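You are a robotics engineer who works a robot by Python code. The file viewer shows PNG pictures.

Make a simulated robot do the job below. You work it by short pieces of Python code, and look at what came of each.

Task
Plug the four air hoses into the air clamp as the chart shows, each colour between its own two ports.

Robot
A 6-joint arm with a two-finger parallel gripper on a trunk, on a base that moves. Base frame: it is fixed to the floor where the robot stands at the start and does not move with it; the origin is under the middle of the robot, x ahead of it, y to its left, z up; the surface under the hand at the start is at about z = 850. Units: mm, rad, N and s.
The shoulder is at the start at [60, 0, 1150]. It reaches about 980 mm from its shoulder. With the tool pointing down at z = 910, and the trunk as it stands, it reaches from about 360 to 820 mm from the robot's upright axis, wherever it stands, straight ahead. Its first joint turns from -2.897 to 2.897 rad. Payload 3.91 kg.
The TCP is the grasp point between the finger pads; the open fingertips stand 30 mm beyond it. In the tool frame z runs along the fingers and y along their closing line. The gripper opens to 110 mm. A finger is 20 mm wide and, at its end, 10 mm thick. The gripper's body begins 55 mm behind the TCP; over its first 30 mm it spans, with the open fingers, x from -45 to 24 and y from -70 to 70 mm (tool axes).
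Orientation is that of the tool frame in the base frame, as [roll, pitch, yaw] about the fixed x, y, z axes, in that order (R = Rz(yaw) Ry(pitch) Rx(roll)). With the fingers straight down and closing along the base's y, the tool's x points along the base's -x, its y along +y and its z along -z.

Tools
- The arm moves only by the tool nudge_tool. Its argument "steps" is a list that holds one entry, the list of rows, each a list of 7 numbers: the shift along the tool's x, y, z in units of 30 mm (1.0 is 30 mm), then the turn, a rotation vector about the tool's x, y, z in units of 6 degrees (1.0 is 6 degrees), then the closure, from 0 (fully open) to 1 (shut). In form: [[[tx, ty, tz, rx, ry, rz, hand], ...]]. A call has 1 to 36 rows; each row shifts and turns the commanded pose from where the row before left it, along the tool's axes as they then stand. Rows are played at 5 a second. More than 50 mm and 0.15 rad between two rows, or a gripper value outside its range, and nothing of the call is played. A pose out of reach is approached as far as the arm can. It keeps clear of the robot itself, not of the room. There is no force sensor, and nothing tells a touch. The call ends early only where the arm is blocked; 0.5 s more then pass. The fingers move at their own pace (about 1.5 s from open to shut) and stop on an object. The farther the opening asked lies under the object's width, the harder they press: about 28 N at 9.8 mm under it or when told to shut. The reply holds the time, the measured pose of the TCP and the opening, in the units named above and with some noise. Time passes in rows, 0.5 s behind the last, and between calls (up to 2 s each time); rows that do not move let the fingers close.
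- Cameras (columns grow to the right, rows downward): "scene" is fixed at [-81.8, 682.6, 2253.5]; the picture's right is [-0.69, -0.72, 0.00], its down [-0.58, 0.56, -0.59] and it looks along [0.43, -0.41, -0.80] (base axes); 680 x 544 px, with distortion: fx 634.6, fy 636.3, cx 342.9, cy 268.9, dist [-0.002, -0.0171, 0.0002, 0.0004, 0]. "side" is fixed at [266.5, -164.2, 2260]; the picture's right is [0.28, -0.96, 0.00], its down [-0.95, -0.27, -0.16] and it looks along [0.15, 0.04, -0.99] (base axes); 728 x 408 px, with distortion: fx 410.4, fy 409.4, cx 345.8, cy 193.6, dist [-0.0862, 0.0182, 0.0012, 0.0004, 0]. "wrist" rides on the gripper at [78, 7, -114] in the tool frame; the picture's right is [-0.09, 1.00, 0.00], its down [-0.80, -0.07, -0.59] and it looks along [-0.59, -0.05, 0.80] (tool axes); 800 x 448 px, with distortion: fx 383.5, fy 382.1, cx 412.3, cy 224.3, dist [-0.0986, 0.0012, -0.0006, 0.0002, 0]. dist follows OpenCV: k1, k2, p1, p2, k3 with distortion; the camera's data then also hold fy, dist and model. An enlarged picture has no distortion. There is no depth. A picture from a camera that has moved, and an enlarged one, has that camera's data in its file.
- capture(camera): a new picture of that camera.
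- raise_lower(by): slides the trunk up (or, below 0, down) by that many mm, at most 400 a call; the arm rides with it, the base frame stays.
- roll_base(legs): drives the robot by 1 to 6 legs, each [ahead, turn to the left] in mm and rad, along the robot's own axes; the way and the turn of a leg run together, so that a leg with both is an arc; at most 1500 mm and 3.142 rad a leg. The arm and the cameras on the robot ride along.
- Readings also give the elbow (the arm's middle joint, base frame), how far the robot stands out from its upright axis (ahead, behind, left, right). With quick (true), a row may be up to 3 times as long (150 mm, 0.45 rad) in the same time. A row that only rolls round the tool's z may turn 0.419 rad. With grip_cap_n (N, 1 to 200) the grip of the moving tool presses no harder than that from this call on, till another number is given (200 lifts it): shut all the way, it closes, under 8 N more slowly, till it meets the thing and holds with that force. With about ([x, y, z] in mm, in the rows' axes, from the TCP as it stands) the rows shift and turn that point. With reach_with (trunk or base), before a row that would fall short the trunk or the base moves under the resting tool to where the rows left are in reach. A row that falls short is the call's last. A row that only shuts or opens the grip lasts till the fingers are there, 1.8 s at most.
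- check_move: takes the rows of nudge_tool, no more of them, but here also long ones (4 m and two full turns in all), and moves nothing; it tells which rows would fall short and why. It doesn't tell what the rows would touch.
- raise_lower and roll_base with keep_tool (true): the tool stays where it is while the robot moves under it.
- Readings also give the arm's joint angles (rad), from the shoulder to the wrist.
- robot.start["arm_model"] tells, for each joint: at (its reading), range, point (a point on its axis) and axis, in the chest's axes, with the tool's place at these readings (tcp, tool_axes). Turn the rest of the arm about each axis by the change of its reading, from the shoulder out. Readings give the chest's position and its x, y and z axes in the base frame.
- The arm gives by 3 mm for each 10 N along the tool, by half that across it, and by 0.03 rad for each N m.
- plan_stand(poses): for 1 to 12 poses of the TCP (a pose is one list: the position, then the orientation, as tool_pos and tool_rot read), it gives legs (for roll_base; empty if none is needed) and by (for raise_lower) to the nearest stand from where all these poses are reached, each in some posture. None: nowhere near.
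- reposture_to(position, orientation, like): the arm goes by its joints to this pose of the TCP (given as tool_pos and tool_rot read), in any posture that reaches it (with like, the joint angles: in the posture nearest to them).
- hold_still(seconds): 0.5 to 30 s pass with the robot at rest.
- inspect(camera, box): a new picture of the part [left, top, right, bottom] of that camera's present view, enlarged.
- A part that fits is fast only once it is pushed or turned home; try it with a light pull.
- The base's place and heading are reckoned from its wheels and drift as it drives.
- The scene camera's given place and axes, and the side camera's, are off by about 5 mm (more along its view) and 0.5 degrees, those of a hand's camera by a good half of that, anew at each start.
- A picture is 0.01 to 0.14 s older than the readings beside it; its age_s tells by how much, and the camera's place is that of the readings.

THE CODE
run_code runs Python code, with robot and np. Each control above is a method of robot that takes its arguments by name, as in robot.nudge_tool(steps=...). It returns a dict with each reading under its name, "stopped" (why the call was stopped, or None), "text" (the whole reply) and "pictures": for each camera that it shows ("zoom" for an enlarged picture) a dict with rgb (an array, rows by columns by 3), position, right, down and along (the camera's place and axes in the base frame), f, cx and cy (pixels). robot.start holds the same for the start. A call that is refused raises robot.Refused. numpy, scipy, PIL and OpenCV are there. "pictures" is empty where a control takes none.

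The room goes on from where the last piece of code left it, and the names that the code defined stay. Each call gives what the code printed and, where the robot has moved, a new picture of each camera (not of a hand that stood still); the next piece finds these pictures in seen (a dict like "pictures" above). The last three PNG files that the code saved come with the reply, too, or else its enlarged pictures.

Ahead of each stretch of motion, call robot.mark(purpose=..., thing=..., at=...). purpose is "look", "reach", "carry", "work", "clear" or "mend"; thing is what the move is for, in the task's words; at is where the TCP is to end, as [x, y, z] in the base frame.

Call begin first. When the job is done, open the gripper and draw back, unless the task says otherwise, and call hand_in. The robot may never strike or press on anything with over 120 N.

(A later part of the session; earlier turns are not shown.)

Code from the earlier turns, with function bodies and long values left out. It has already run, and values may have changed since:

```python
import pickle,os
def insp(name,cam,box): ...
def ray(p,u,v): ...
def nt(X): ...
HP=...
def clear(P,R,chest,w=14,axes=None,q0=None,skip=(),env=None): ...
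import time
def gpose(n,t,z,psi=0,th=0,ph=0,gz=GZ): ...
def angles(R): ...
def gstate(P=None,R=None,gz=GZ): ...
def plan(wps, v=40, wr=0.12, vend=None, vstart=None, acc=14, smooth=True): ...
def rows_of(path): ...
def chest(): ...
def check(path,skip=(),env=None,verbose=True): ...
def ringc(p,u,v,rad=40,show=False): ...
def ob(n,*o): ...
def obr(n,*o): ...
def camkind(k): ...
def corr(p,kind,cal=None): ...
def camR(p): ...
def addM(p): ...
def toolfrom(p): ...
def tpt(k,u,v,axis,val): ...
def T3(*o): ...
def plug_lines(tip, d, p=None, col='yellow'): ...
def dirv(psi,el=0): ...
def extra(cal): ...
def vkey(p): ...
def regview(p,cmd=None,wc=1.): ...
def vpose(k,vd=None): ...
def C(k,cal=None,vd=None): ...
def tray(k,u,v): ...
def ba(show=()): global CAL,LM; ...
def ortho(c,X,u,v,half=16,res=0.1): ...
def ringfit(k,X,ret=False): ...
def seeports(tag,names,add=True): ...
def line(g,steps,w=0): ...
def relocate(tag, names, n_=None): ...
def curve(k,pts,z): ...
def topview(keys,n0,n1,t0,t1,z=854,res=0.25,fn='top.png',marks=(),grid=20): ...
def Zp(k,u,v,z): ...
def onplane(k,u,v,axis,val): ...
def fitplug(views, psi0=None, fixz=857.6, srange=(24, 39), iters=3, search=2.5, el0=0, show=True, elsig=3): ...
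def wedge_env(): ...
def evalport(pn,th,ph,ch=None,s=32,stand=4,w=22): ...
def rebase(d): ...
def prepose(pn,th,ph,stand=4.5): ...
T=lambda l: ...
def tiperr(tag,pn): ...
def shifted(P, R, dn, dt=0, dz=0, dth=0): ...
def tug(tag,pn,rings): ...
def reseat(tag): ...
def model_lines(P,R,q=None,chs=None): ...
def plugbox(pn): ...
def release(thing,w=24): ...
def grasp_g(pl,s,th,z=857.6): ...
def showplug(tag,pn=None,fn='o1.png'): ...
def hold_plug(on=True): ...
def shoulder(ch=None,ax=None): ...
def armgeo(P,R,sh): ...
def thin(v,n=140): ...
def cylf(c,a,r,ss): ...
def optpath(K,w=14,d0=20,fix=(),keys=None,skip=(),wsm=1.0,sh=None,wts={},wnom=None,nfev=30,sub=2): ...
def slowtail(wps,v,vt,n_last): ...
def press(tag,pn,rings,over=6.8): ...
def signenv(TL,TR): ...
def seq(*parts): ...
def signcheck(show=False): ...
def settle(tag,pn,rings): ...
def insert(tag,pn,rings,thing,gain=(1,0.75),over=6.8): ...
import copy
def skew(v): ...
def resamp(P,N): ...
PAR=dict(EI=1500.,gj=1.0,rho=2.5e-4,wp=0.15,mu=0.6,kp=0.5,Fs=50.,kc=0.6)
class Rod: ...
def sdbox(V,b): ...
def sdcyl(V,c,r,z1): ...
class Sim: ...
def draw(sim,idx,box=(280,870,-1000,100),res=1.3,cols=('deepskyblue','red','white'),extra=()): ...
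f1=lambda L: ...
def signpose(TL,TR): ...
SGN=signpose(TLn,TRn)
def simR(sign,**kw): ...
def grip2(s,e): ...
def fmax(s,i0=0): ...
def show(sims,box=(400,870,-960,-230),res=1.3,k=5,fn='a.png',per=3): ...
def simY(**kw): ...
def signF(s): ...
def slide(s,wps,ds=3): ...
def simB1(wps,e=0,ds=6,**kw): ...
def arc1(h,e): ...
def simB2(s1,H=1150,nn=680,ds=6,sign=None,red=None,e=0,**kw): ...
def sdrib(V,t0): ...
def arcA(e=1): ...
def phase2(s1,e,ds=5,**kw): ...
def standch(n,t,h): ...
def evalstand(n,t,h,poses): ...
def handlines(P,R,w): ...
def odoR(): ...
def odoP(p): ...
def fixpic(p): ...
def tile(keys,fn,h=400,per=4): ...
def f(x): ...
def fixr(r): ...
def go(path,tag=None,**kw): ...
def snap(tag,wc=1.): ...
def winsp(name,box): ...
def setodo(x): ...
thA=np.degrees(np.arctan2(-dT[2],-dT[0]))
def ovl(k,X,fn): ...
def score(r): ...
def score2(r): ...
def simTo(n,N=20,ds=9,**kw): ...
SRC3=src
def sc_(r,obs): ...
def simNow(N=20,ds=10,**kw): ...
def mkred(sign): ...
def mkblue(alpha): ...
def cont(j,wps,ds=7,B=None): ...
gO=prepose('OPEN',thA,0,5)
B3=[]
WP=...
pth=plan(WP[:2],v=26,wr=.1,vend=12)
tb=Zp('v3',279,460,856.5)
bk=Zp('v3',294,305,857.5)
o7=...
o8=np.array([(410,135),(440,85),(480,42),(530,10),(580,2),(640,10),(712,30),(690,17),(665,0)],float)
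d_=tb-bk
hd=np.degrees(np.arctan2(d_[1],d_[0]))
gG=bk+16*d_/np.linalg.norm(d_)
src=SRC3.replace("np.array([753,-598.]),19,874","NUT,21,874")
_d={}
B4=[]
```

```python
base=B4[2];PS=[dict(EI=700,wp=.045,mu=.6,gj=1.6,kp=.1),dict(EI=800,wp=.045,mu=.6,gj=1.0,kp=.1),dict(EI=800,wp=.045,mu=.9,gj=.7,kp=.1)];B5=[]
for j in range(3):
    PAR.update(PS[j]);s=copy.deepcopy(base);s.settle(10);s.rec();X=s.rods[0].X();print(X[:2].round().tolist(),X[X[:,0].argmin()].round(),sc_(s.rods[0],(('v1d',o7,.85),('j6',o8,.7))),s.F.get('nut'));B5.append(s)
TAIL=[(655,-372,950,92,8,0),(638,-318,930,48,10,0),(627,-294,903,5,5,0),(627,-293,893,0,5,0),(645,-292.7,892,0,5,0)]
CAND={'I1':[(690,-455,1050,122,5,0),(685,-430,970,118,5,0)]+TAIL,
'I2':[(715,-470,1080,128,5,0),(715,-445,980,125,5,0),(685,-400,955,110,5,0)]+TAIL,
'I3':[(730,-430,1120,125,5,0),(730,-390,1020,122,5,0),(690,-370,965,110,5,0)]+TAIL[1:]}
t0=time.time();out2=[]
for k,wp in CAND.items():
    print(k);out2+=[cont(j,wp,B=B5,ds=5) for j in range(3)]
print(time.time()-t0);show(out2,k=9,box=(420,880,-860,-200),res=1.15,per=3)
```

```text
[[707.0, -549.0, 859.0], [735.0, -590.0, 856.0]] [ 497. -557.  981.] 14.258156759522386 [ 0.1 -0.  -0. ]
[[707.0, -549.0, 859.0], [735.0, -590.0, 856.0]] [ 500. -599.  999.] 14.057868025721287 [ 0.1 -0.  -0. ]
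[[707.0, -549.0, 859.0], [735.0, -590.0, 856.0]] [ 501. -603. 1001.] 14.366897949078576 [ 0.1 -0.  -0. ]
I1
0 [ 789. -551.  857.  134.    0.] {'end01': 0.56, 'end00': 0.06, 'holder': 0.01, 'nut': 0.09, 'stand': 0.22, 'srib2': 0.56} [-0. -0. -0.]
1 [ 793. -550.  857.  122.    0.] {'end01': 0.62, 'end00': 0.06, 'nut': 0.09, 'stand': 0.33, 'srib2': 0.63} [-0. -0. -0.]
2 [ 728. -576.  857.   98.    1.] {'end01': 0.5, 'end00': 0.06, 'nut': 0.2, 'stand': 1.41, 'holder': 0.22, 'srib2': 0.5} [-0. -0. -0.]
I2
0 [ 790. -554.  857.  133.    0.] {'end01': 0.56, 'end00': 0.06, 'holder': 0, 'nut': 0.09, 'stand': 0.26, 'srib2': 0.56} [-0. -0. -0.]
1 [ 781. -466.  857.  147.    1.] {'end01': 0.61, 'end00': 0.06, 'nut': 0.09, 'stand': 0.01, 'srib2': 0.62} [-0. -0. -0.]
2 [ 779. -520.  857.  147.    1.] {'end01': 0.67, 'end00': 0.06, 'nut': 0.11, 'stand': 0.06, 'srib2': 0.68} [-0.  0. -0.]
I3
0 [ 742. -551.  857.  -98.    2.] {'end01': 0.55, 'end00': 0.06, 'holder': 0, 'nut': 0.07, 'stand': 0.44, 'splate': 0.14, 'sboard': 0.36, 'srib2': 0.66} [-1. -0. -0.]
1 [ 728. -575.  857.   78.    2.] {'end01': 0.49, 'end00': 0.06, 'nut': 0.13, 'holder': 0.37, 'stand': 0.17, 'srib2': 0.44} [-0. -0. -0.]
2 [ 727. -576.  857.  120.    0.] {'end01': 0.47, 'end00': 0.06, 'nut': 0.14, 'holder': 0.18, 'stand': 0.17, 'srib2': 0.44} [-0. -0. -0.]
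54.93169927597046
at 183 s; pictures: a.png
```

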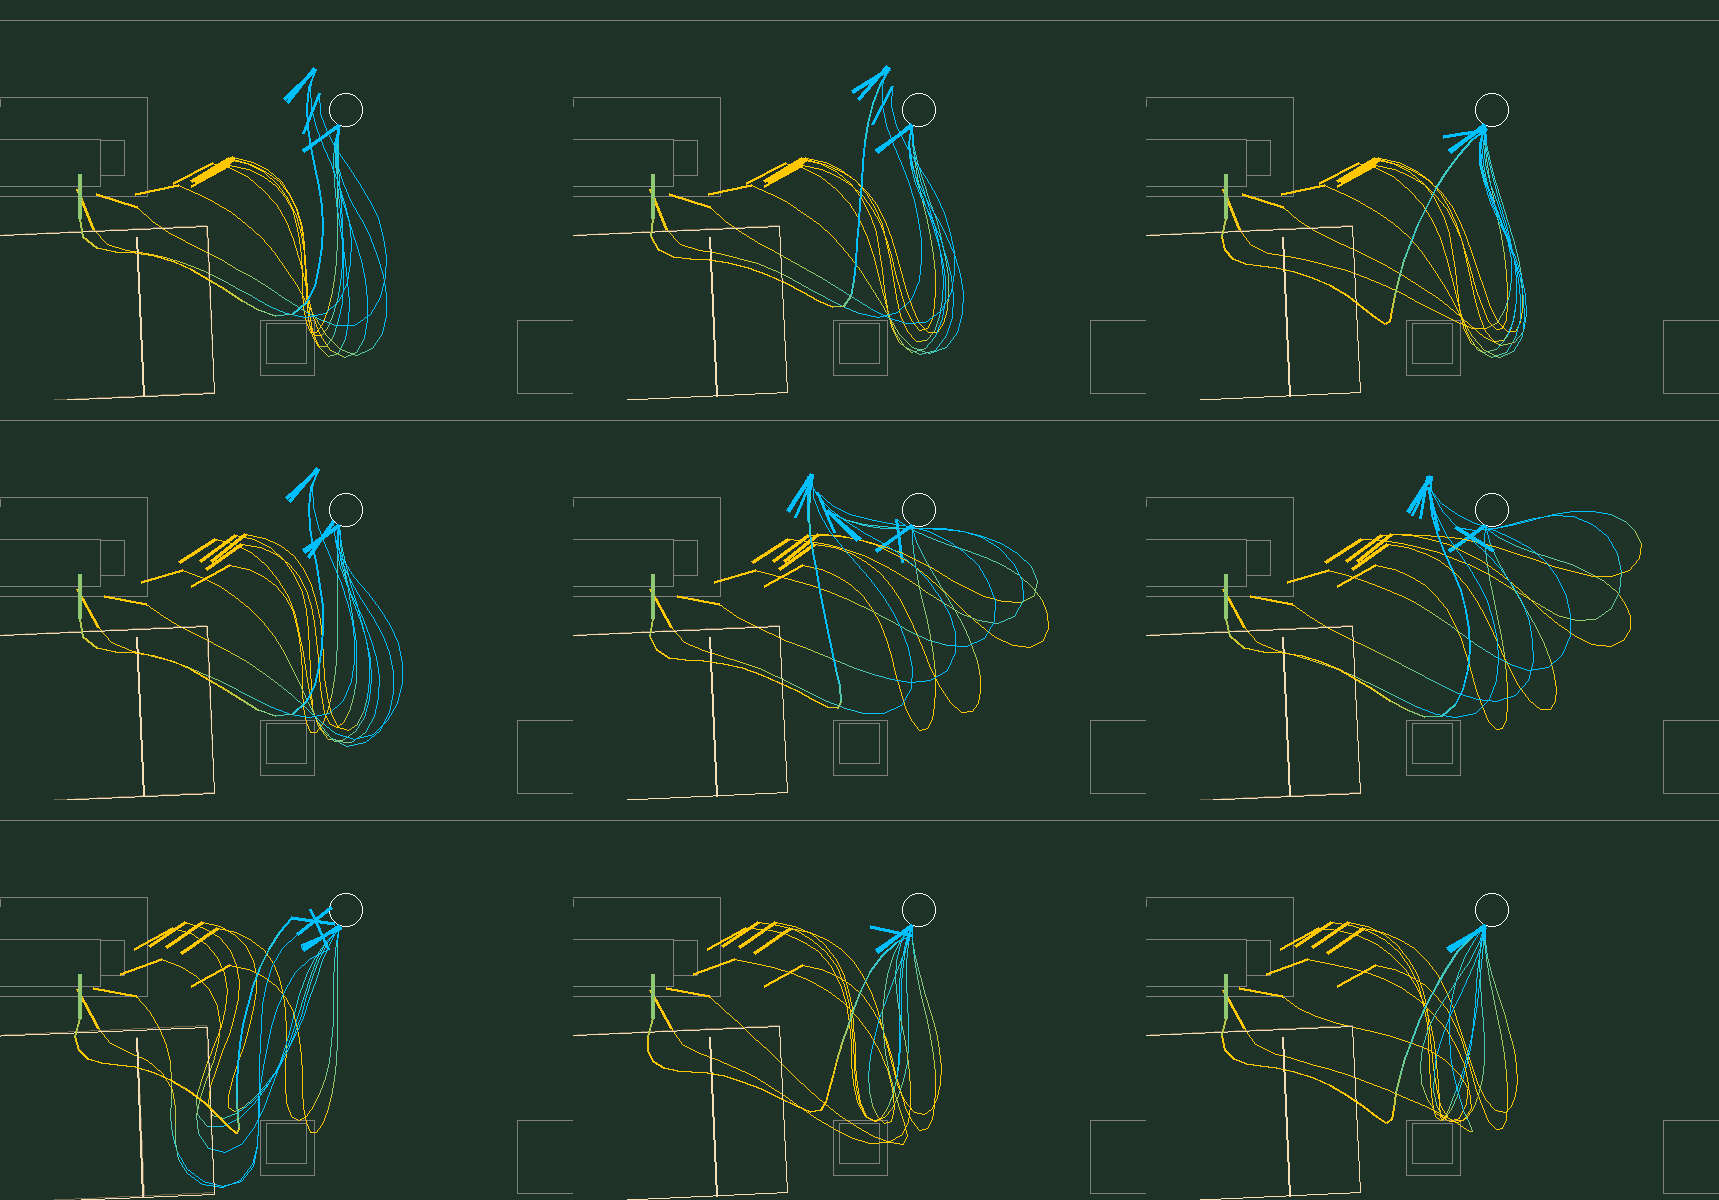

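```python
rebase((1.5,-0.8,0))
pth=plan([(708,-470,1120,126,5,0,0),(724,-478,1050,130,5,0,0)],v=20,wr=.08,vend=8);check(pth);go(pth)
insp('v1e','scene',[350,70,530,215]);snap('j7');tile(['v1e'],'a.png',per=1)
```

```text
7 rows [((90.4, 6), ('body', 'sign')), ((94.7, 0), ('plug', 'sign')), ((95.0, 0), ('finger', 'sign')), ((118.9, 6), ('flange', 'sign')), ((168.1, 0), ('plug', 'rib2')), ((171.6, 6), ('plug', 'rodend')), ((171.7, 6), ('fore', 'sign'))] q end [-0.15, 0.67, 0.0, 1.45, -0.08, 0.97, -2.26]
t 185.1 cmd [ 724. -478. 1050.  130.    5.   -0.] meas [ 724.3 -478.9 1052.4  129.8    4.9   -0.1] w 12.5 chest [  98.6 -421.  1149.4] q [  -9.   38.    0.   83.   -4.   56. -129.]
cam-derived [ 724.6 -478.3 1053.   130.1    4.9   -0.1] fused [ 724.3 -478.4 1051.8  129.9    4.9   -0. ]
a.png cell 680 545
at 186 s; pictures: scene, wrist, side, a.png
```

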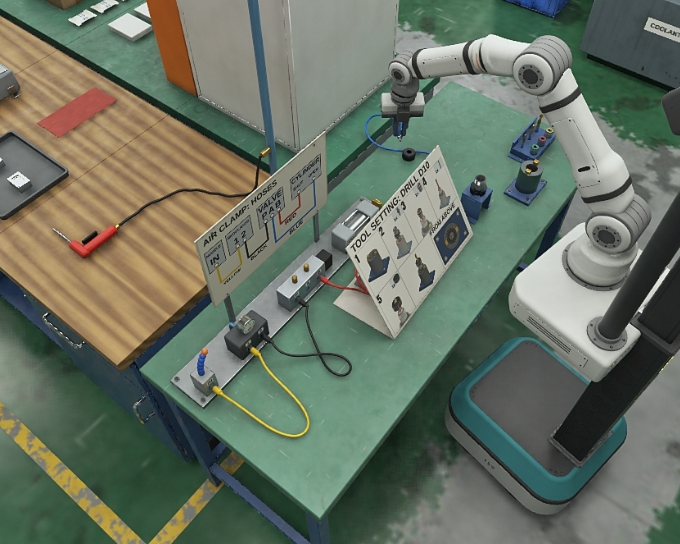

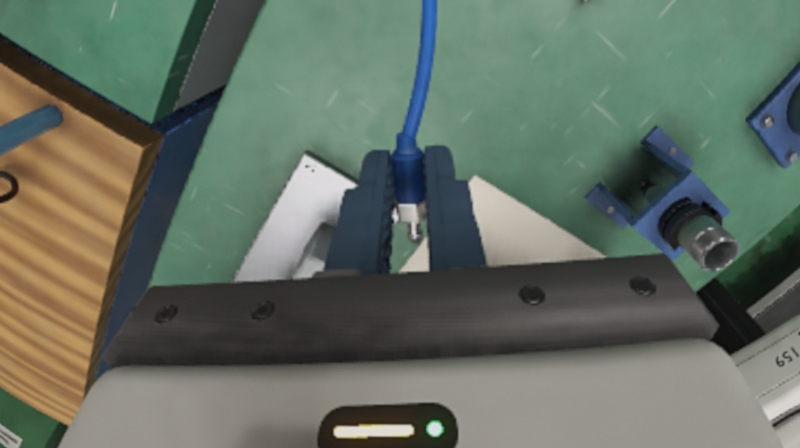

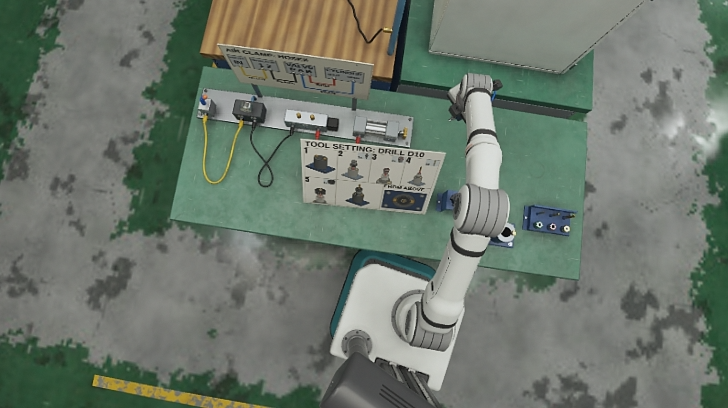

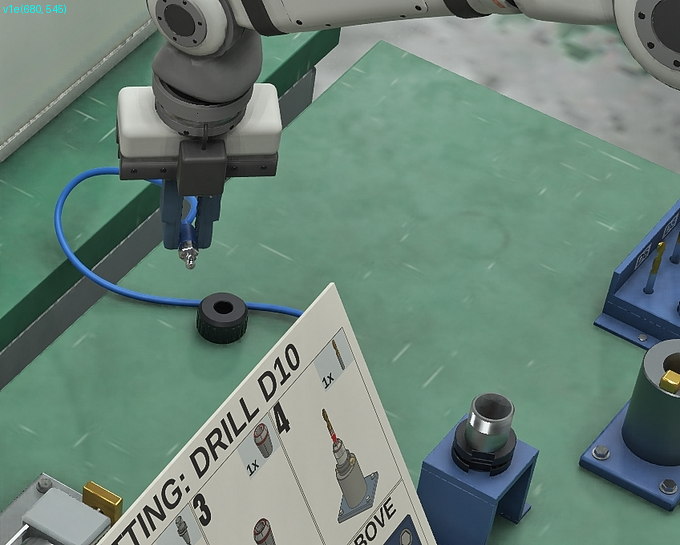

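```python
winsp('j7c',[530,0,640,62]);insp('v2e','side',[440,70,540,170]);insp('v3','scene',[385,130,440,174]);tile(['j7c','v2e','v3'],'a.png',per=2)
```

```text
a.png cell 800 545
at 186 s; pictures: a.png
```

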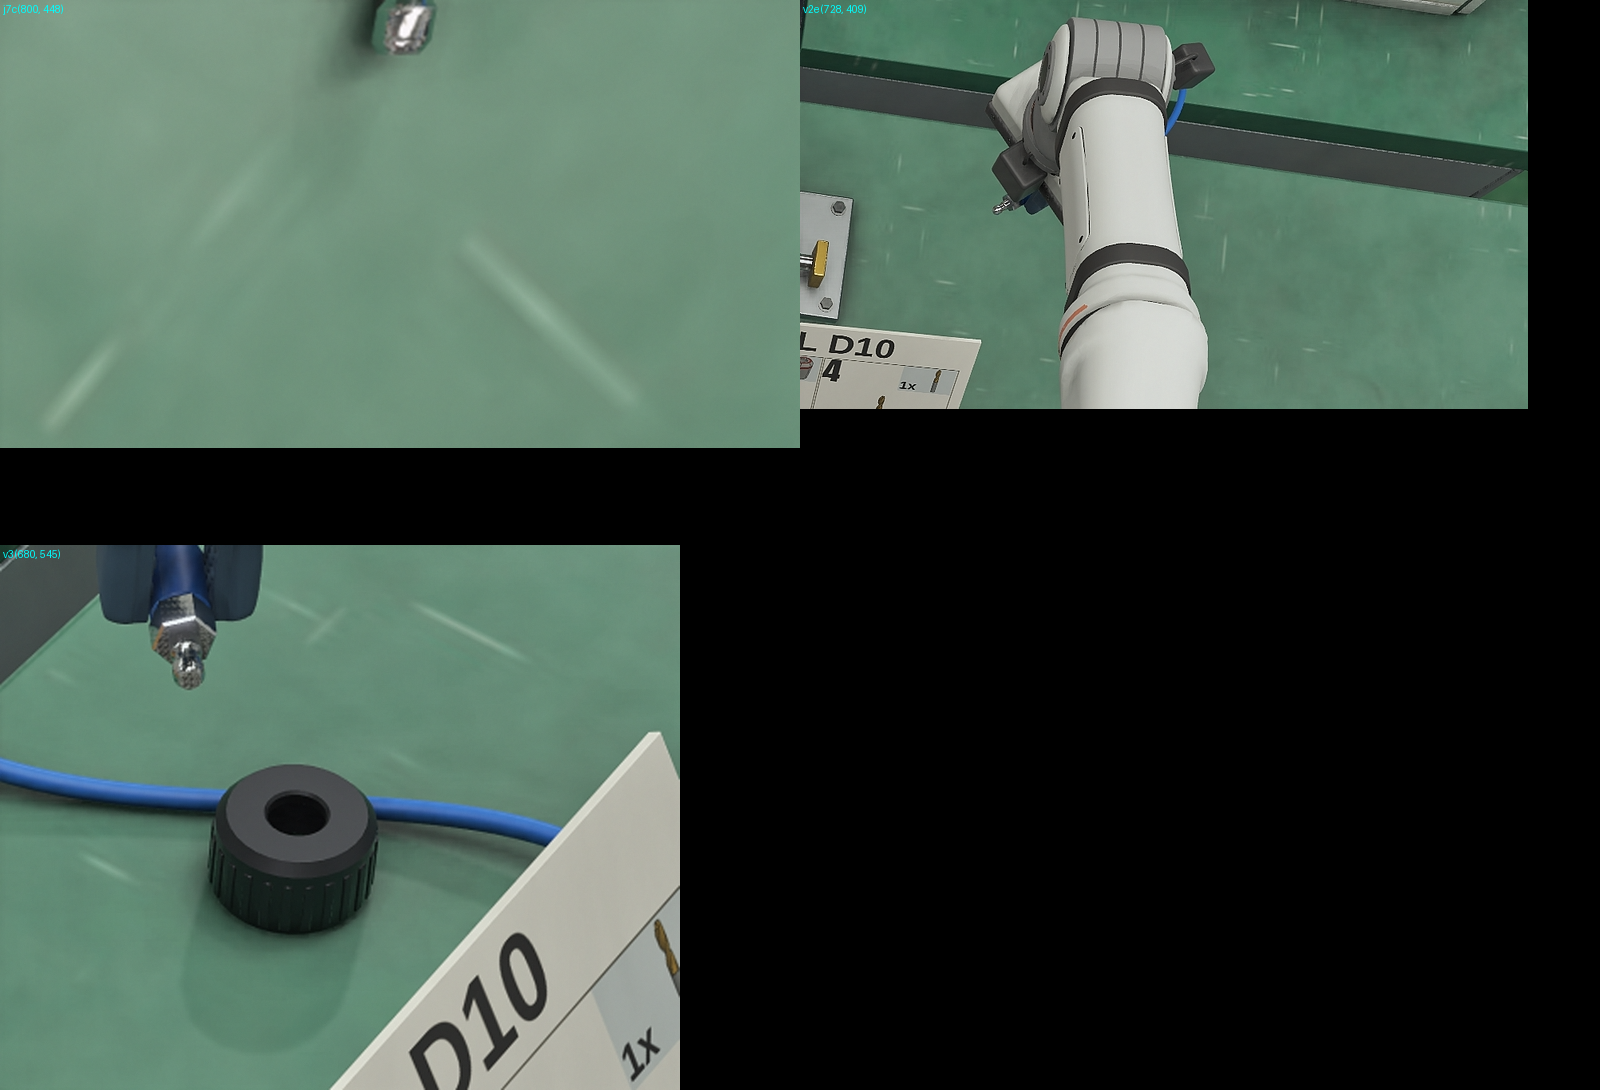

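```python
tb=Zp('j7c',405,48,856);print('nut',Zp('v3',298,266,874),'tip',tb,[Zp('v3',*uv,853.5).round() for uv in[(0,228),(120,252),(210,258),(390,264),(480,271),(555,292)]],T3(('v1e',58,215),('v2e',380,100)))
o9=np.array([(195,210),(165,183),(120,172),(85,178),(62,200),(60,235),(80,268),(125,292),(190,303),(250,307),(303,314)],float);o10=np.array([(383,92),(380,110),(368,132)],float)
B6=[];PS=[dict(EI=800,wp=.045,mu=.6,gj=1.0,kp=.1),dict(EI=800,wp=.045,mu=.45,gj=.7,kp=.1),dict(EI=750,wp=.06,mu=.8,gj=1.,kp=.1)]
for j in range(3):
    NUT=np.array([2000,0.]);s=cont(j,[(720,-480,1120,140,5,0),(740,-490,1050,150,5,0)],B=[B5[1]]*3,ds=6);r=s.rods[0];keep=(r.ge,r.off);g1=r.grip(0);r.off=np.diag([-1.,-1,1]);g1[4]=-r.plug(0)[4];hd=120;h1=g1[3]+((hd-g1[3]+180)%360-180)
    gG=tb-33*np.array([np.cos(np.radians(hd)),np.sin(np.radians(hd)),0]);s.move(r,g1,[(gG[0],gG[1],857.5,h1,0,0)],ds=5);r.ge,r.off=keep;NUT=np.array([756,-599.]);s.g=s.move(r,s.g,[(724.3,-478.4,1051.8,130,0,0)],ds=4)
    s.settle(5);r.fix.pop(0);r.r[:2]=[3.3,7];s.vel=None;s.settle(8);s.rec();X=r.X();print(' let go',X[:2].round().tolist(),X[X[:,0].argmax()].round(),sc_(r,(('v1e',o9,.75),('v2e',o10,.7))),s.F.get('nut'));B6.append(s)
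ovl('v1e',B6[0].rods[0].X(),'b.png')
```

```text
nut [ 756.4 -599.3  874. ] tip [ 646.4 -610.1  856. ] [array([ 836., -583.,  854.]), array([ 807., -595.,  854.]), array([ 787., -607.,  854.]), array([ 749., -633.,  854.]), array([ 729., -646.,  854.]), array([ 710., -651.,  854.])] (array([ 951.3, -662.9,  812.2]), array([20.5, 20.5]))
0 [ 802. -484.  858.  -95.   -4.] {'end01': 0.11, 'end00': 0.06, 'nut': 0.07} [0. 0. 0.]
 let go [[653.0, -605.0, 858.0], [663.0, -654.0, 857.0]] [ 892. -564.  862.] 33.090928645702235 [ 0. -0.  0.]
1 [ 829. -518.  525.  -16.  -89.] {'end01': 0.28, 'end00': 0.06, 'nut': 0.07} [0. 0. 0.]
 let go [[668.0, -611.0, 858.0], [636.0, -650.0, 857.0]] [ 882. -581.  862.] 32.43158660283933 None
2 [ 731. -575.  857.  -42.    1.] {'end01': 0.08, 'end00': 0.06, 'nut': 0.07} [0. 0. 0.]
 let go [[647.0, -609.0, 858.0], [670.0, -653.0, 857.0]] [ 894. -557.  860.] 34.2516707349303 [ 0. -0. -0.]
at 186 s; pictures: b.png
```

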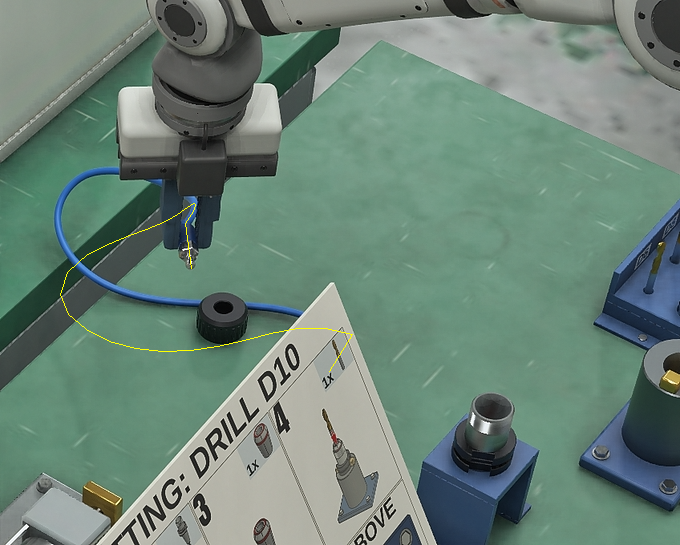

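```python
src=SRC3.replace("np.array([753,-598.]),19,874","NUT,21,874").replace("        con=[]","""        for (o_,d_) in getattr(s,'guide',[]):
            Wv=V-o_;Wp=Wv-np.outer(Wv@d_,d_);i_=np.linalg.norm(Wp,axis=1).argmin();T_=V[min(i_+1,M-1)]-V[max(i_-1,0)];n_=np.cross(T_,d_);n_/=np.linalg.norm(n_)+1e-9;jn_=n_@J[i_];g+=0.003*(Wv[i_]@n_)*jn_;H+=0.003*np.outer(jn_,jn_)
        con=[]""");_d={};exec(src,globals(),_d);Sim.step=_d['step'];SRC4=src
def rays(obs):return [(nt(o),nt(d)/np.linalg.norm(d)) for k,uv in obs for o,d in[ray(C(k),*p) for p in uv]]
B7=[]
for j in range(3):
    PAR.update(PS[j]);s=copy.deepcopy(B6[0]);r=s.rods[0];NUT=np.array([2000,0.]);keep=(r.ge,r.off);g1=r.grip(0);r.off=np.diag([-1.,-1,1]);r.aim((*gG[:2],857.5,120,0,0));r.ge,r.off=keep
    s.guide=rays([('v1e',o9[2:]),('v2e',o10)]);s.vel=None;s.settle(25);X=r.X();print('guided',sc_(r,(('v1e',o9,.75),('v2e',o10,.7))),X[X[:,0].argmax()].round(),sdcyl(r.A@X,np.array([756,-599.]),21,874)[0].min())
    if j==0:print(X[::2].round())
    NUT=np.array([756,-599.]);s.settle(5);s.guide=[];r.fix.pop(0);r.r[:2]=[3.3,7];s.vel=None;s.settle(15);s.rec();X=r.X();print(' let go',X[:2].round().tolist(),X[X[:,0].argmax()].round(),sc_(r,(('v1e',o9,.75),('v2e',o10,.7))),s.F.get('nut'));B7.append(s)
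ovl('v1e',B7[0].rods[0].X(),'b.png')
```

```text
guided 2.242256825077626 [ 920. -601.  904.] -9.518413256551526
[[ 646. -609.  857.]
 [ 693. -649.  863.]
 [ 733. -627.  866.]
 [ 770. -599.  864.]
 [ 810. -575.  865.]
 [ 854. -563.  871.]
 [ 898. -569.  883.]
 [ 920. -601.  904.]
 [ 892. -625.  929.]
 [ 853. -620.  952.]
 [ 818. -602.  976.]
 [ 789. -577. 1002.]
 [ 763. -548. 1027.]
 [ 742. -512. 1047.]
 [ 702. -452. 1052.]]
 let go [[646.0, -609.0, 856.0], [670.0, -653.0, 859.0]] [ 909. -589.  889.] 11.437381290932635 [-0.  0. -0.]
guided 2.469321377793858 [ 921. -602.  903.] -8.614670080550265
 let go [[646.0, -609.0, 858.0], [671.0, -653.0, 857.0]] [ 922. -613.  904.] 3.8988895818934632 [-0.  0.  0.]
guided 2.235548069401018 [ 920. -601.  904.] -10.448316164961852
 let go [[647.0, -609.0, 857.0], [669.0, -654.0, 858.0]] [ 911. -597.  892.] 8.67948997528589 [-0.  0. -0.]
at 186 s; pictures: b.png
```

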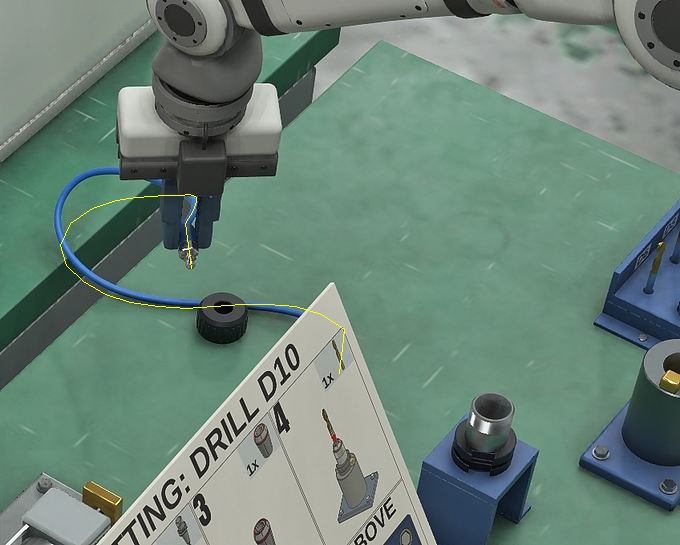

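```python
PS=[dict(EI=800,wp=.045,mu=.6,gj=.8,kp=.1),dict(EI=800,wp=.045,mu=.45,gj=.7,kp=.1),dict(EI=850,wp=.05,mu=.8,gj=.7,kp=.1)];B8=[B7[1]]*3
print(os.cpu_count())
CAND={'J1':[(700,-430,1000,115,5,0)]+TAIL,
'J2':[(700,-480,1000,100,5,0),(665,-440,960,90,5,0)]+TAIL,
'J3':[(705,-470,1150,115,5,0),(690,-420,1170,105,5,0),(675,-380,1070,100,5,0)]+TAIL}
t0=time.time();out2=[]
for k,wp in CAND.items():
    print(k);out2+=[cont(j,wp,B=B8,ds=5) for j in range(3)]
print(time.time()-t0);show(out2,k=9,box=(470,930,-860,-200),res=1.15,per=3)
```

```text
2
J1
0 [ 718. -717.  857.  164.    2.] {'end01': 0.36, 'end00': 0.01, 'nut': 0.2, 'srib2': 0.28} [-0. -0. -0.]
1 [ 732. -729.  857.  178.    2.] {'end01': 0.37, 'end00': 0.01, 'nut': 0.18, 'srib2': 0.31} [-0. -0. -0.]
2 [ 702. -704.  857.  150.    2.] {'end01': 0.38, 'end00': 0.01, 'nut': 0.21, 'srib2': 0.29} [-0. -0. -0.]
J2
0 [ 714. -719.  857.  163.    1.] {'end01': 0.36, 'end00': 0.01, 'nut': 0.22, 'srib2': 0.29} [-0. -0. -0.]
1 [ 693. -738.  857.  166.    1.] {'end01': 0.39, 'end00': 0.01, 'nut': 0.25, 'srib2': 0.28} [-0. -0. -0.]
2 [ 700. -705.  857.  150.    2.] {'end01': 0.38, 'end00': 0.01, 'nut': 0.23, 'srib2': 0.29} [-0. -0. -0.]
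J3
0 [ 652. -632.  857.  -29.    1.] {'end01': 0.47, 'end00': 0.01, 'nut': 0.05, 'srib2': 0.44} [-0. -0. -0.]
1 [ 625. -629.  857.  -32.    1.] {'end01': 0.46, 'end00': 0.01, 'nut': 0.05, 'srib2': 0.44} [-0. -0. -0.]
2 [ 657. -634.  857.  -10.    2.] {'end01': 0.49, 'end00': 0.01, 'nut': 0.06, 'srib2': 0.46} [-0. -0. -0.]
46.36946177482605
at 186 s; pictures: a.png
```

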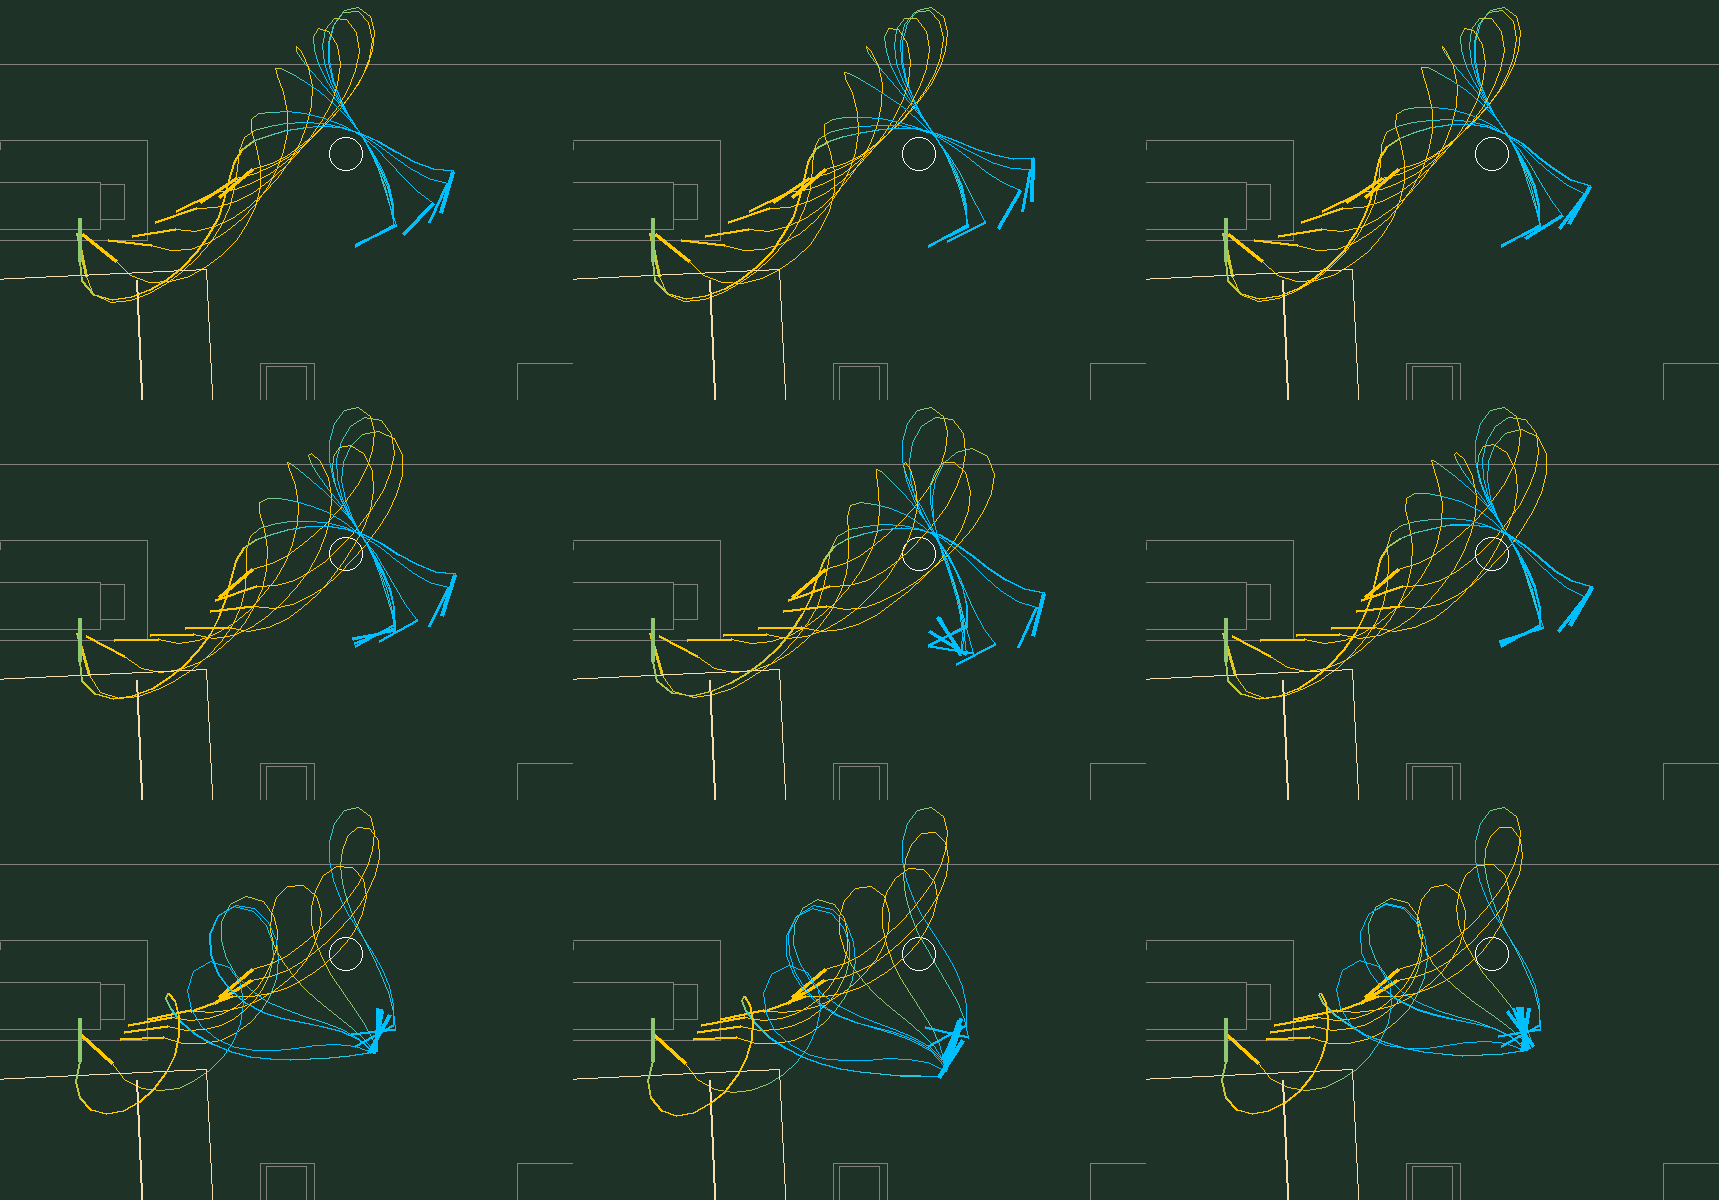

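```python
JJ=out2[6:9]
def ph2(j,mk,base,ds=5,sign=None):
    PAR.update(PS[j]);PAR['Fs']=0.8;s=copy.deepcopy(base);s.log=s.log[-1:];r=s.rods[0];g=r.grip(0);s.vel=None
    s.g=s.move(r,g,mk(g),ds=ds);s.vel=None;s.settle(5);s.rec();print(j,fmax(s),((s.sign-SGN)*[1,1,57]).round(),signF(s).round(2),r.X()[:,2].max().round());return s
def mkp(H,n):return lambda g:[(g[0],g[1]+5,895,g[3],0,0),(n,-500,H,g[3]*.5,0,0),(n,-350,H,0,0,0),(645,-200,min(H,1000),0,0,0),(635,-60,940,0,0,0),(626,-4,915,0,0,0),(627,2,893,0,0,0),(645,2,892,0,0,0)]
t0=time.time();o3_=[]
for H,n in[(960,640),(1050,650)]:
    print(H,n);o3_+=[ph2(j,mkp(H,n),JJ[j]) for j in range(3)]
print(time.time()-t0);show(o3_,k=9,box=(400,830,-700,40),res=1.25,per=3)
```

```text
960 640
0 {'end01': 0.65, 'end00': 0.65, 'srib2': 0.24, 'rail': 0.07, 'splate': 0.96, 'sboard': 0.13, 'srib1': 0.17} [-0. -0. -0.] [-0.1  0.1 -0.1] 892.0
1 {'end01': 0.54, 'end00': 0.18, 'srib2': 0.67, 'rail': 0.17, 'rod': 0.06, 'splate': 0.06, 'sboard': 0.16, 'srib1': 0.16} [-0. -0. -0.] [-0.1  0.1 -0.1] 892.0
2 {'end01': 3.82, 'end00': 4.32, 'srib2': 3.99, 'rail': 0.28, 'rod': 0.11, 'splate': 0.06, 'sboard': 4.17, 'srib1': 0.24} [34. 57.  1.] [-0.3 -0.4 -0.2] 1003.0
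1050 650
0 {'end01': 0.53, 'end00': 0.72, 'srib2': 0.26, 'splate': 3.1, 'sboard': 0.12, 'srib1': 0.17} [-0. -0. -0.] [-0.1  0.1 -0.1] 892.0
1 {'end01': 0.28, 'end00': 0.17, 'srib2': 1.21, 'splate': 0.08, 'sboard': 0.1, 'srib1': 0.16} [-0. -0. -0.] [-0.1  0.1 -0.1] 892.0
2 {'end01': 3.66, 'end00': 3.96, 'srib2': 2.42, 'splate': 0.07, 'sboard': 4.47, 'srib1': 1.03} [ 83. 102. -29.] [ 0.1  0.7 -0.2] 1054.0
61.55783224105835
at 186 s; pictures: a.png
```

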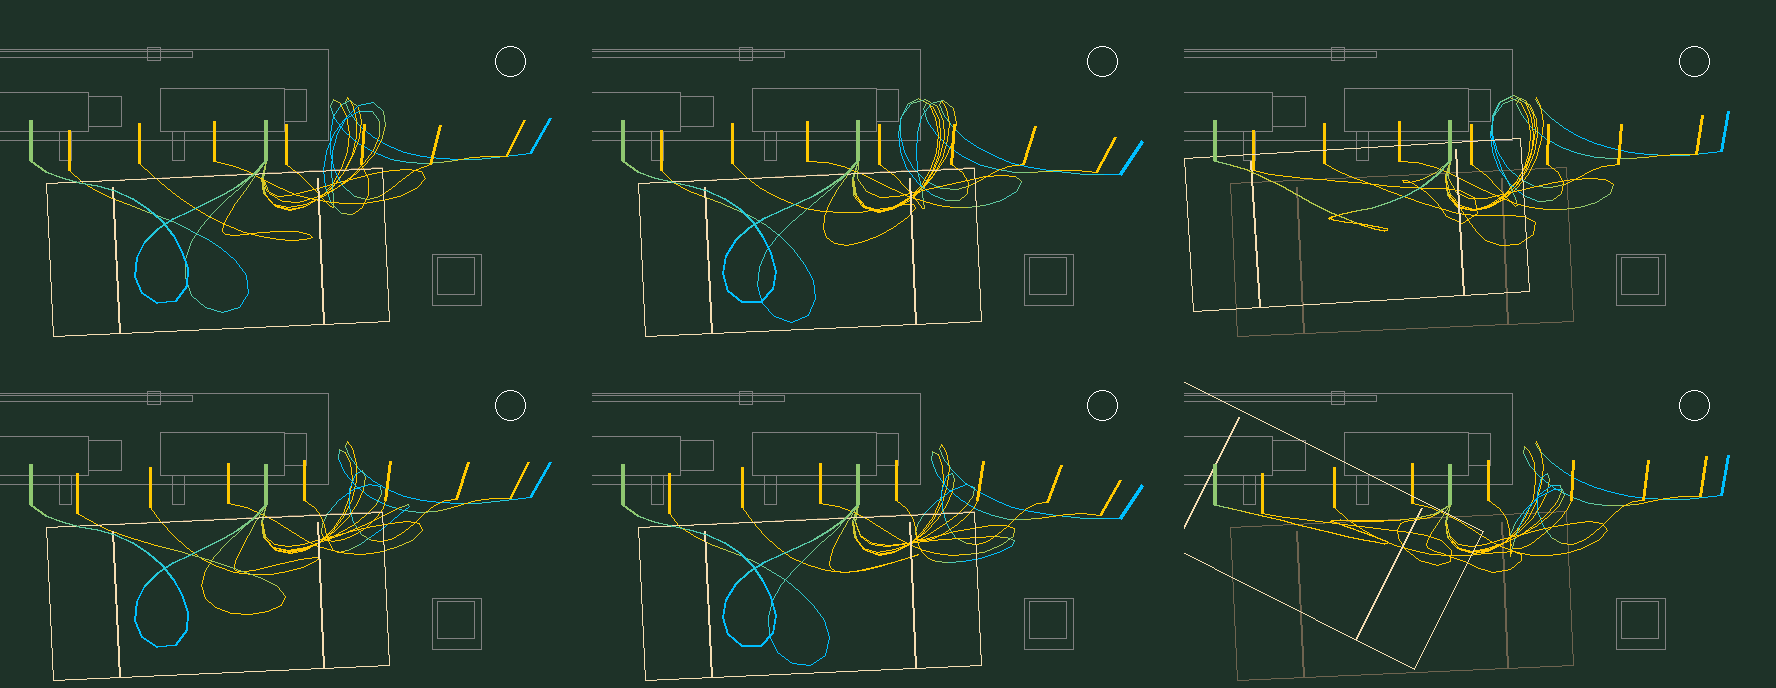

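```python
print(gO);signcheck()
for ph in(0,10,20,30,-10,-20,-30,-40):
    g=prepose('OPEN',thA,ph,4);o=[]
    for dn in(0,17):
        P,R=gpose(g[0]+dn,*g[1:]);res,q,ok=clear(P,R,chest()[0],22,chest()[1],skip=[('plug','cyl'),('finger','cyl')]);o.append(res[:4])
    print(ph,g,ok,np.degrees(q).round(),'\n   ',o[0],'\n   ',o[1])
print(HP['cam'].shape);print(np.unique(HP['cam'][:,[0,2]].round(),axis=0).tolist())
```

```text
[ 626.6 -292.8  892.6    0.1    5.3   -0. ]
sign shift [([0.0, 0.0], 1.0), ([22.6, 22.2], 0.37), ([0.0, 0.0], 1.0)]
0 [ 627.6 -292.8  892.6    0.1    5.3   -0. ] True [-26.  49.   0.  92.   2.  44.  13.] 
    [(-2.0, 'cam', 'sign'), (23.4, 'plug', 'rodend'), (24.3, 'plug', 'rail'), (25.7, 'fore', 'sign')] 
    [(11.2, 'cam', 'sign'), (17.6, 'plug', 'rodend'), (18.5, 'finger', 'rodend'), (23.6, 'plug', 'rail')]
10 [ 627.6 -292.7  892.6    0.1    5.3   10. ] True [-29.  50.   0.  90. -10.  49.  26.] 
    [(-1.6, 'cam', 'sign'), (23.4, 'plug', 'rodend'), (24.3, 'plug', 'rail'), (24.8, 'fore', 'sign')] 
    [(13.1, 'cam', 'sign'), (17.6, 'plug', 'rodend'), (19.4, 'finger', 'rodend'), (23.1, 'finger', 'rail')]
20 [ 627.6 -292.6  892.5    0.1    5.3   20. ] True [-33.  53.   0.  86. -20.  56.  36.] 
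    [(2.8, 'cam', 'sign'), (19.5, 'fore', 'sign'), (22.2, 'body', 'cyl'), (23.4, 'plug', 'rodend')] 
    [(17.5, 'cam', 'sign'), (17.6, 'plug', 'rodend'), (19.7, 'finger', 'rail'), (20.3, 'finger', 'rodend')]
30 [ 627.6 -292.5  892.5    0.1    5.3   30. ] True [-36.  56.   0.  83. -28.  63.  44.] 
    [(9.4, 'cam', 'sign'), (9.6, 'body', 'cyl'), (11.0, 'fore', 'sign'), (23.4, 'plug', 'rodend')] 
    [(6.4, 'body', 'cyl'), (16.7, 'finger', 'rail'), (17.6, 'plug', 'rodend'), (20.7, 'finger', 'rodend')]
-10 [ 627.6 -292.9  892.6    0.1    5.3  -10. ] True [-22.  48.   0.  94.  16.  42.  -2.] 
    [(-1.8, 'cam', 'sign'), (22.9, 'fore', 'sign'), (23.4, 'plug', 'rodend'), (24.3, 'plug', 'rail')] 
    [(11.6, 'cam', 'sign'), (17.6, 'plug', 'rodend'), (18.0, 'finger', 'rodend'), (23.1, 'finger', 'rail')]
-20 [ 627.6 -292.9  892.5    0.1    5.3  -20. ] True [-18.  49.   0.  96.  31.  43. -18.] 
    [(-1.5, 'cam', 'sign'), (1.4, 'cam', 'rib2'), (17.1, 'fore', 'sign'), (23.4, 'plug', 'rodend')] 
    [(6.2, 'cam', 'rib2'), (13.2, 'cam', 'sign'), (17.5, 'finger', 'rodend'), (17.6, 'plug', 'rodend')]
-30 [ 627.6 -293.   892.5    0.1    5.3  -30. ] True [-14.  50.   0.  96.  43.  47. -32.] 
    [(-3.2, 'cam', 'rib2'), (1.6, 'cam', 'sign'), (7.9, 'fore', 'sign'), (23.4, 'plug', 'rodend')] 
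    [(5.8, 'cam', 'rib2'), (16.3, 'cam', 'sign'), (16.7, 'finger', 'rail'), (16.7, 'finger', 'rodend')]
-40 [ 627.6 -293.1  892.4    0.1    5.3  -40. ] True [-11.  53.   0.  96.  53.  53. -43.] 
    [(0.1, 'fore', 'sign'), (4.6, 'cam', 'rib2'), (7.1, 'cam', 'sign'), (22.0, 'finger', 'rail')] 
    [(9.7, 'fore', 'sign'), (12.1, 'cam', 'rib2'), (14.2, 'finger', 'rail'), (15.8, 'finger', 'rodend')]
(148, 3)
[[35.0, -140.0], [35.0, -131.0], [35.0, -122.0], [44.0, -140.0], [44.0, -131.0], [44.0, -122.0], [53.0, -140.0], [53.0, -131.0], [53.0, -122.0], [62.0, -140.0], [62.0, -131.0], [62.0, -122.0], [66.0, -121.0], [67.0, -121.0], [68.0, -121.0], [70.0, -126.0], [71.0, -140.0], [71.0, -131.0], [71.0, -126.0], [71.0, -122.0], [71.0, -117.0], [72.0, -126.0], [72.0, -117.0], [73.0, -117.0], [74.0, -131.0], [75.0, -131.0], [75.0, -122.0], [76.0, -131.0], [76.0, -113.0], [77.0, -136.0], [77.0, -122.0], [77.0, -113.0], [78.0, -136.0], [78.0, -113.0], [79.0, -136.0], [79.0, -127.0], [79.0, -113.0], [80.0, -140.0], [80.0, -136.0], [80.0, -131.0], [80.0, -122.0], [80.0, -118.0], [81.0, -142.0], [81.0, -127.0], [81.0, -109.0], [82.0, -142.0], [82.0, -118.0], [82.0, -109.0], [83.0, -142.0], [83.0, -133.0], [83.0, -109.0], [84.0, -142.0], [84.0, -124.0], [84.0, -109.0], [85.0, -133.0], [85.0, -115.0], [86.0, -138.0], [86.0, -124.0], [87.0, -138.0], [87.0, -106.0], [88.0, -138.0], [88.0, -129.0], [88.0, -115.0], [88.0, -106.0], [89.0, -138.0], [89.0, -120.0], [89.0, -106.0], [90.0, -129.0], [90.0, -111.0], [91.0, -120.0], [91.0, -111.0], [92.0, -134.0], [92.0, -111.0], [93.0, -134.0], [93.0, -125.0], [93.0, -111.0], [94.0, -134.0], [94.0, -116.0], [95.0, -125.0], [95.0, -116.0], [96.0, -116.0], [97.0, -130.0], [97.0, -116.0], [98.0, -130.0], [98.0, -121.0], [99.0, -130.0], [99.0, -121.0],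 [100.0, -121.0], [102.0, -126.0], [103.0, -126.0], [104.0, -126.0]]
at 186 s; pictures: 491_zoom.png, 492_zoom.png, 493_zoom.png
```

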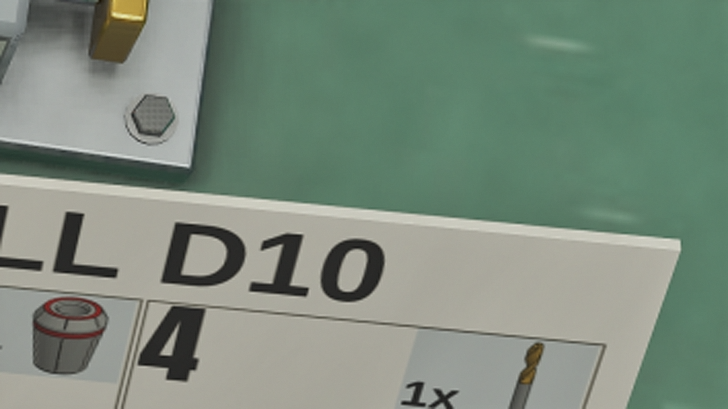

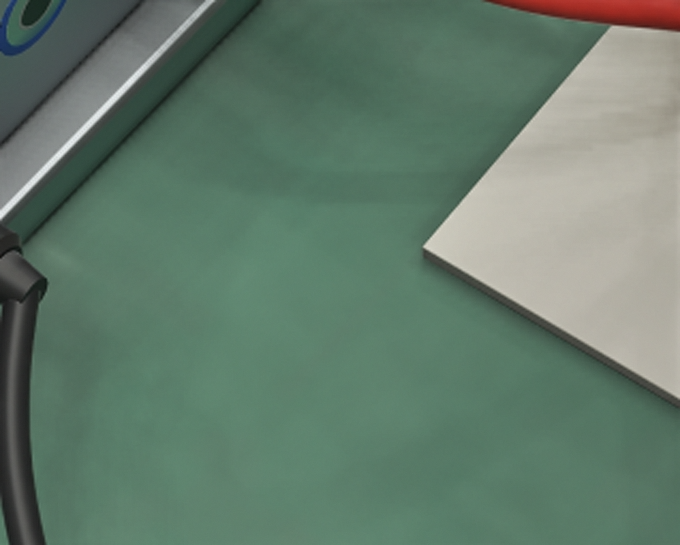

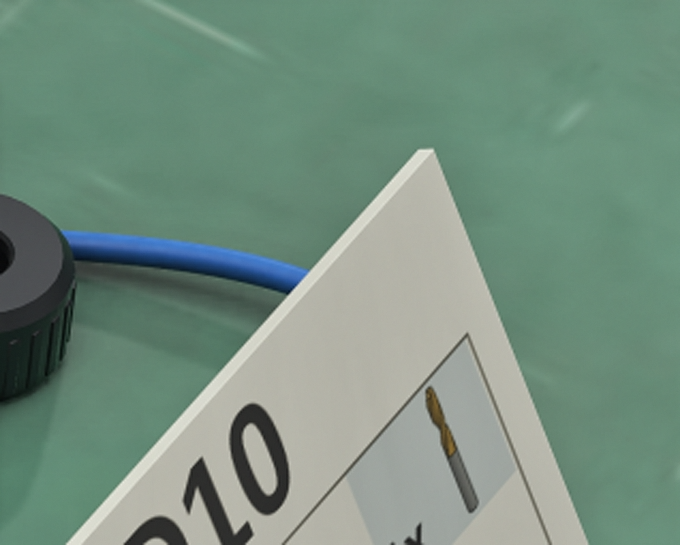

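```python
pth=plan([(707,-470,1150,116,5,0,0),(692,-420,1175,106,5,0,0),(682,-388,1105,101,6,0,0)],v=20,wr=.09,vend=10);check(pth);go(pth)
insp('v1f','scene',[340,70,520,215]);insp('v2f','side',[410,85,580,215]);snap('j8');tile(['v1f','v2f'],'a.png',per=2)
```

```text
13 rows [((80.1, 12), ('finger', 'sign')), ((80.3, 12), ('body', 'sign')), ((91.2, 12), ('plug', 'sign')), ((125.6, 0), ('flange', 'sign')), ((127.0, 12), ('finger', 'rib2')), ((133.5, 12), ('plug', 'rib2')), ((141.3, 11), ('body', 'chart'))] q end [-0.32, 0.54, 0.0, 1.51, -0.12, 1.09, -1.57]
t 189.2 cmd [ 682. -388. 1105.  101.    6.   -0.] meas [ 683.  -388.9 1106.6  100.9    6.1    0. ] w 12.5 chest [  98.6 -420.9 1149.5] q [-18.  31.   0.  87.  -7.  62. -90.]
cam-derived [ 683.5 -388.3 1106.9  100.9    6.     0.2] fused [ 682.8 -388.4 1106.2  100.9    6.     0.1]
a.png cell 728 545
at 189 s; pictures: scene, wrist, side, a.png
```

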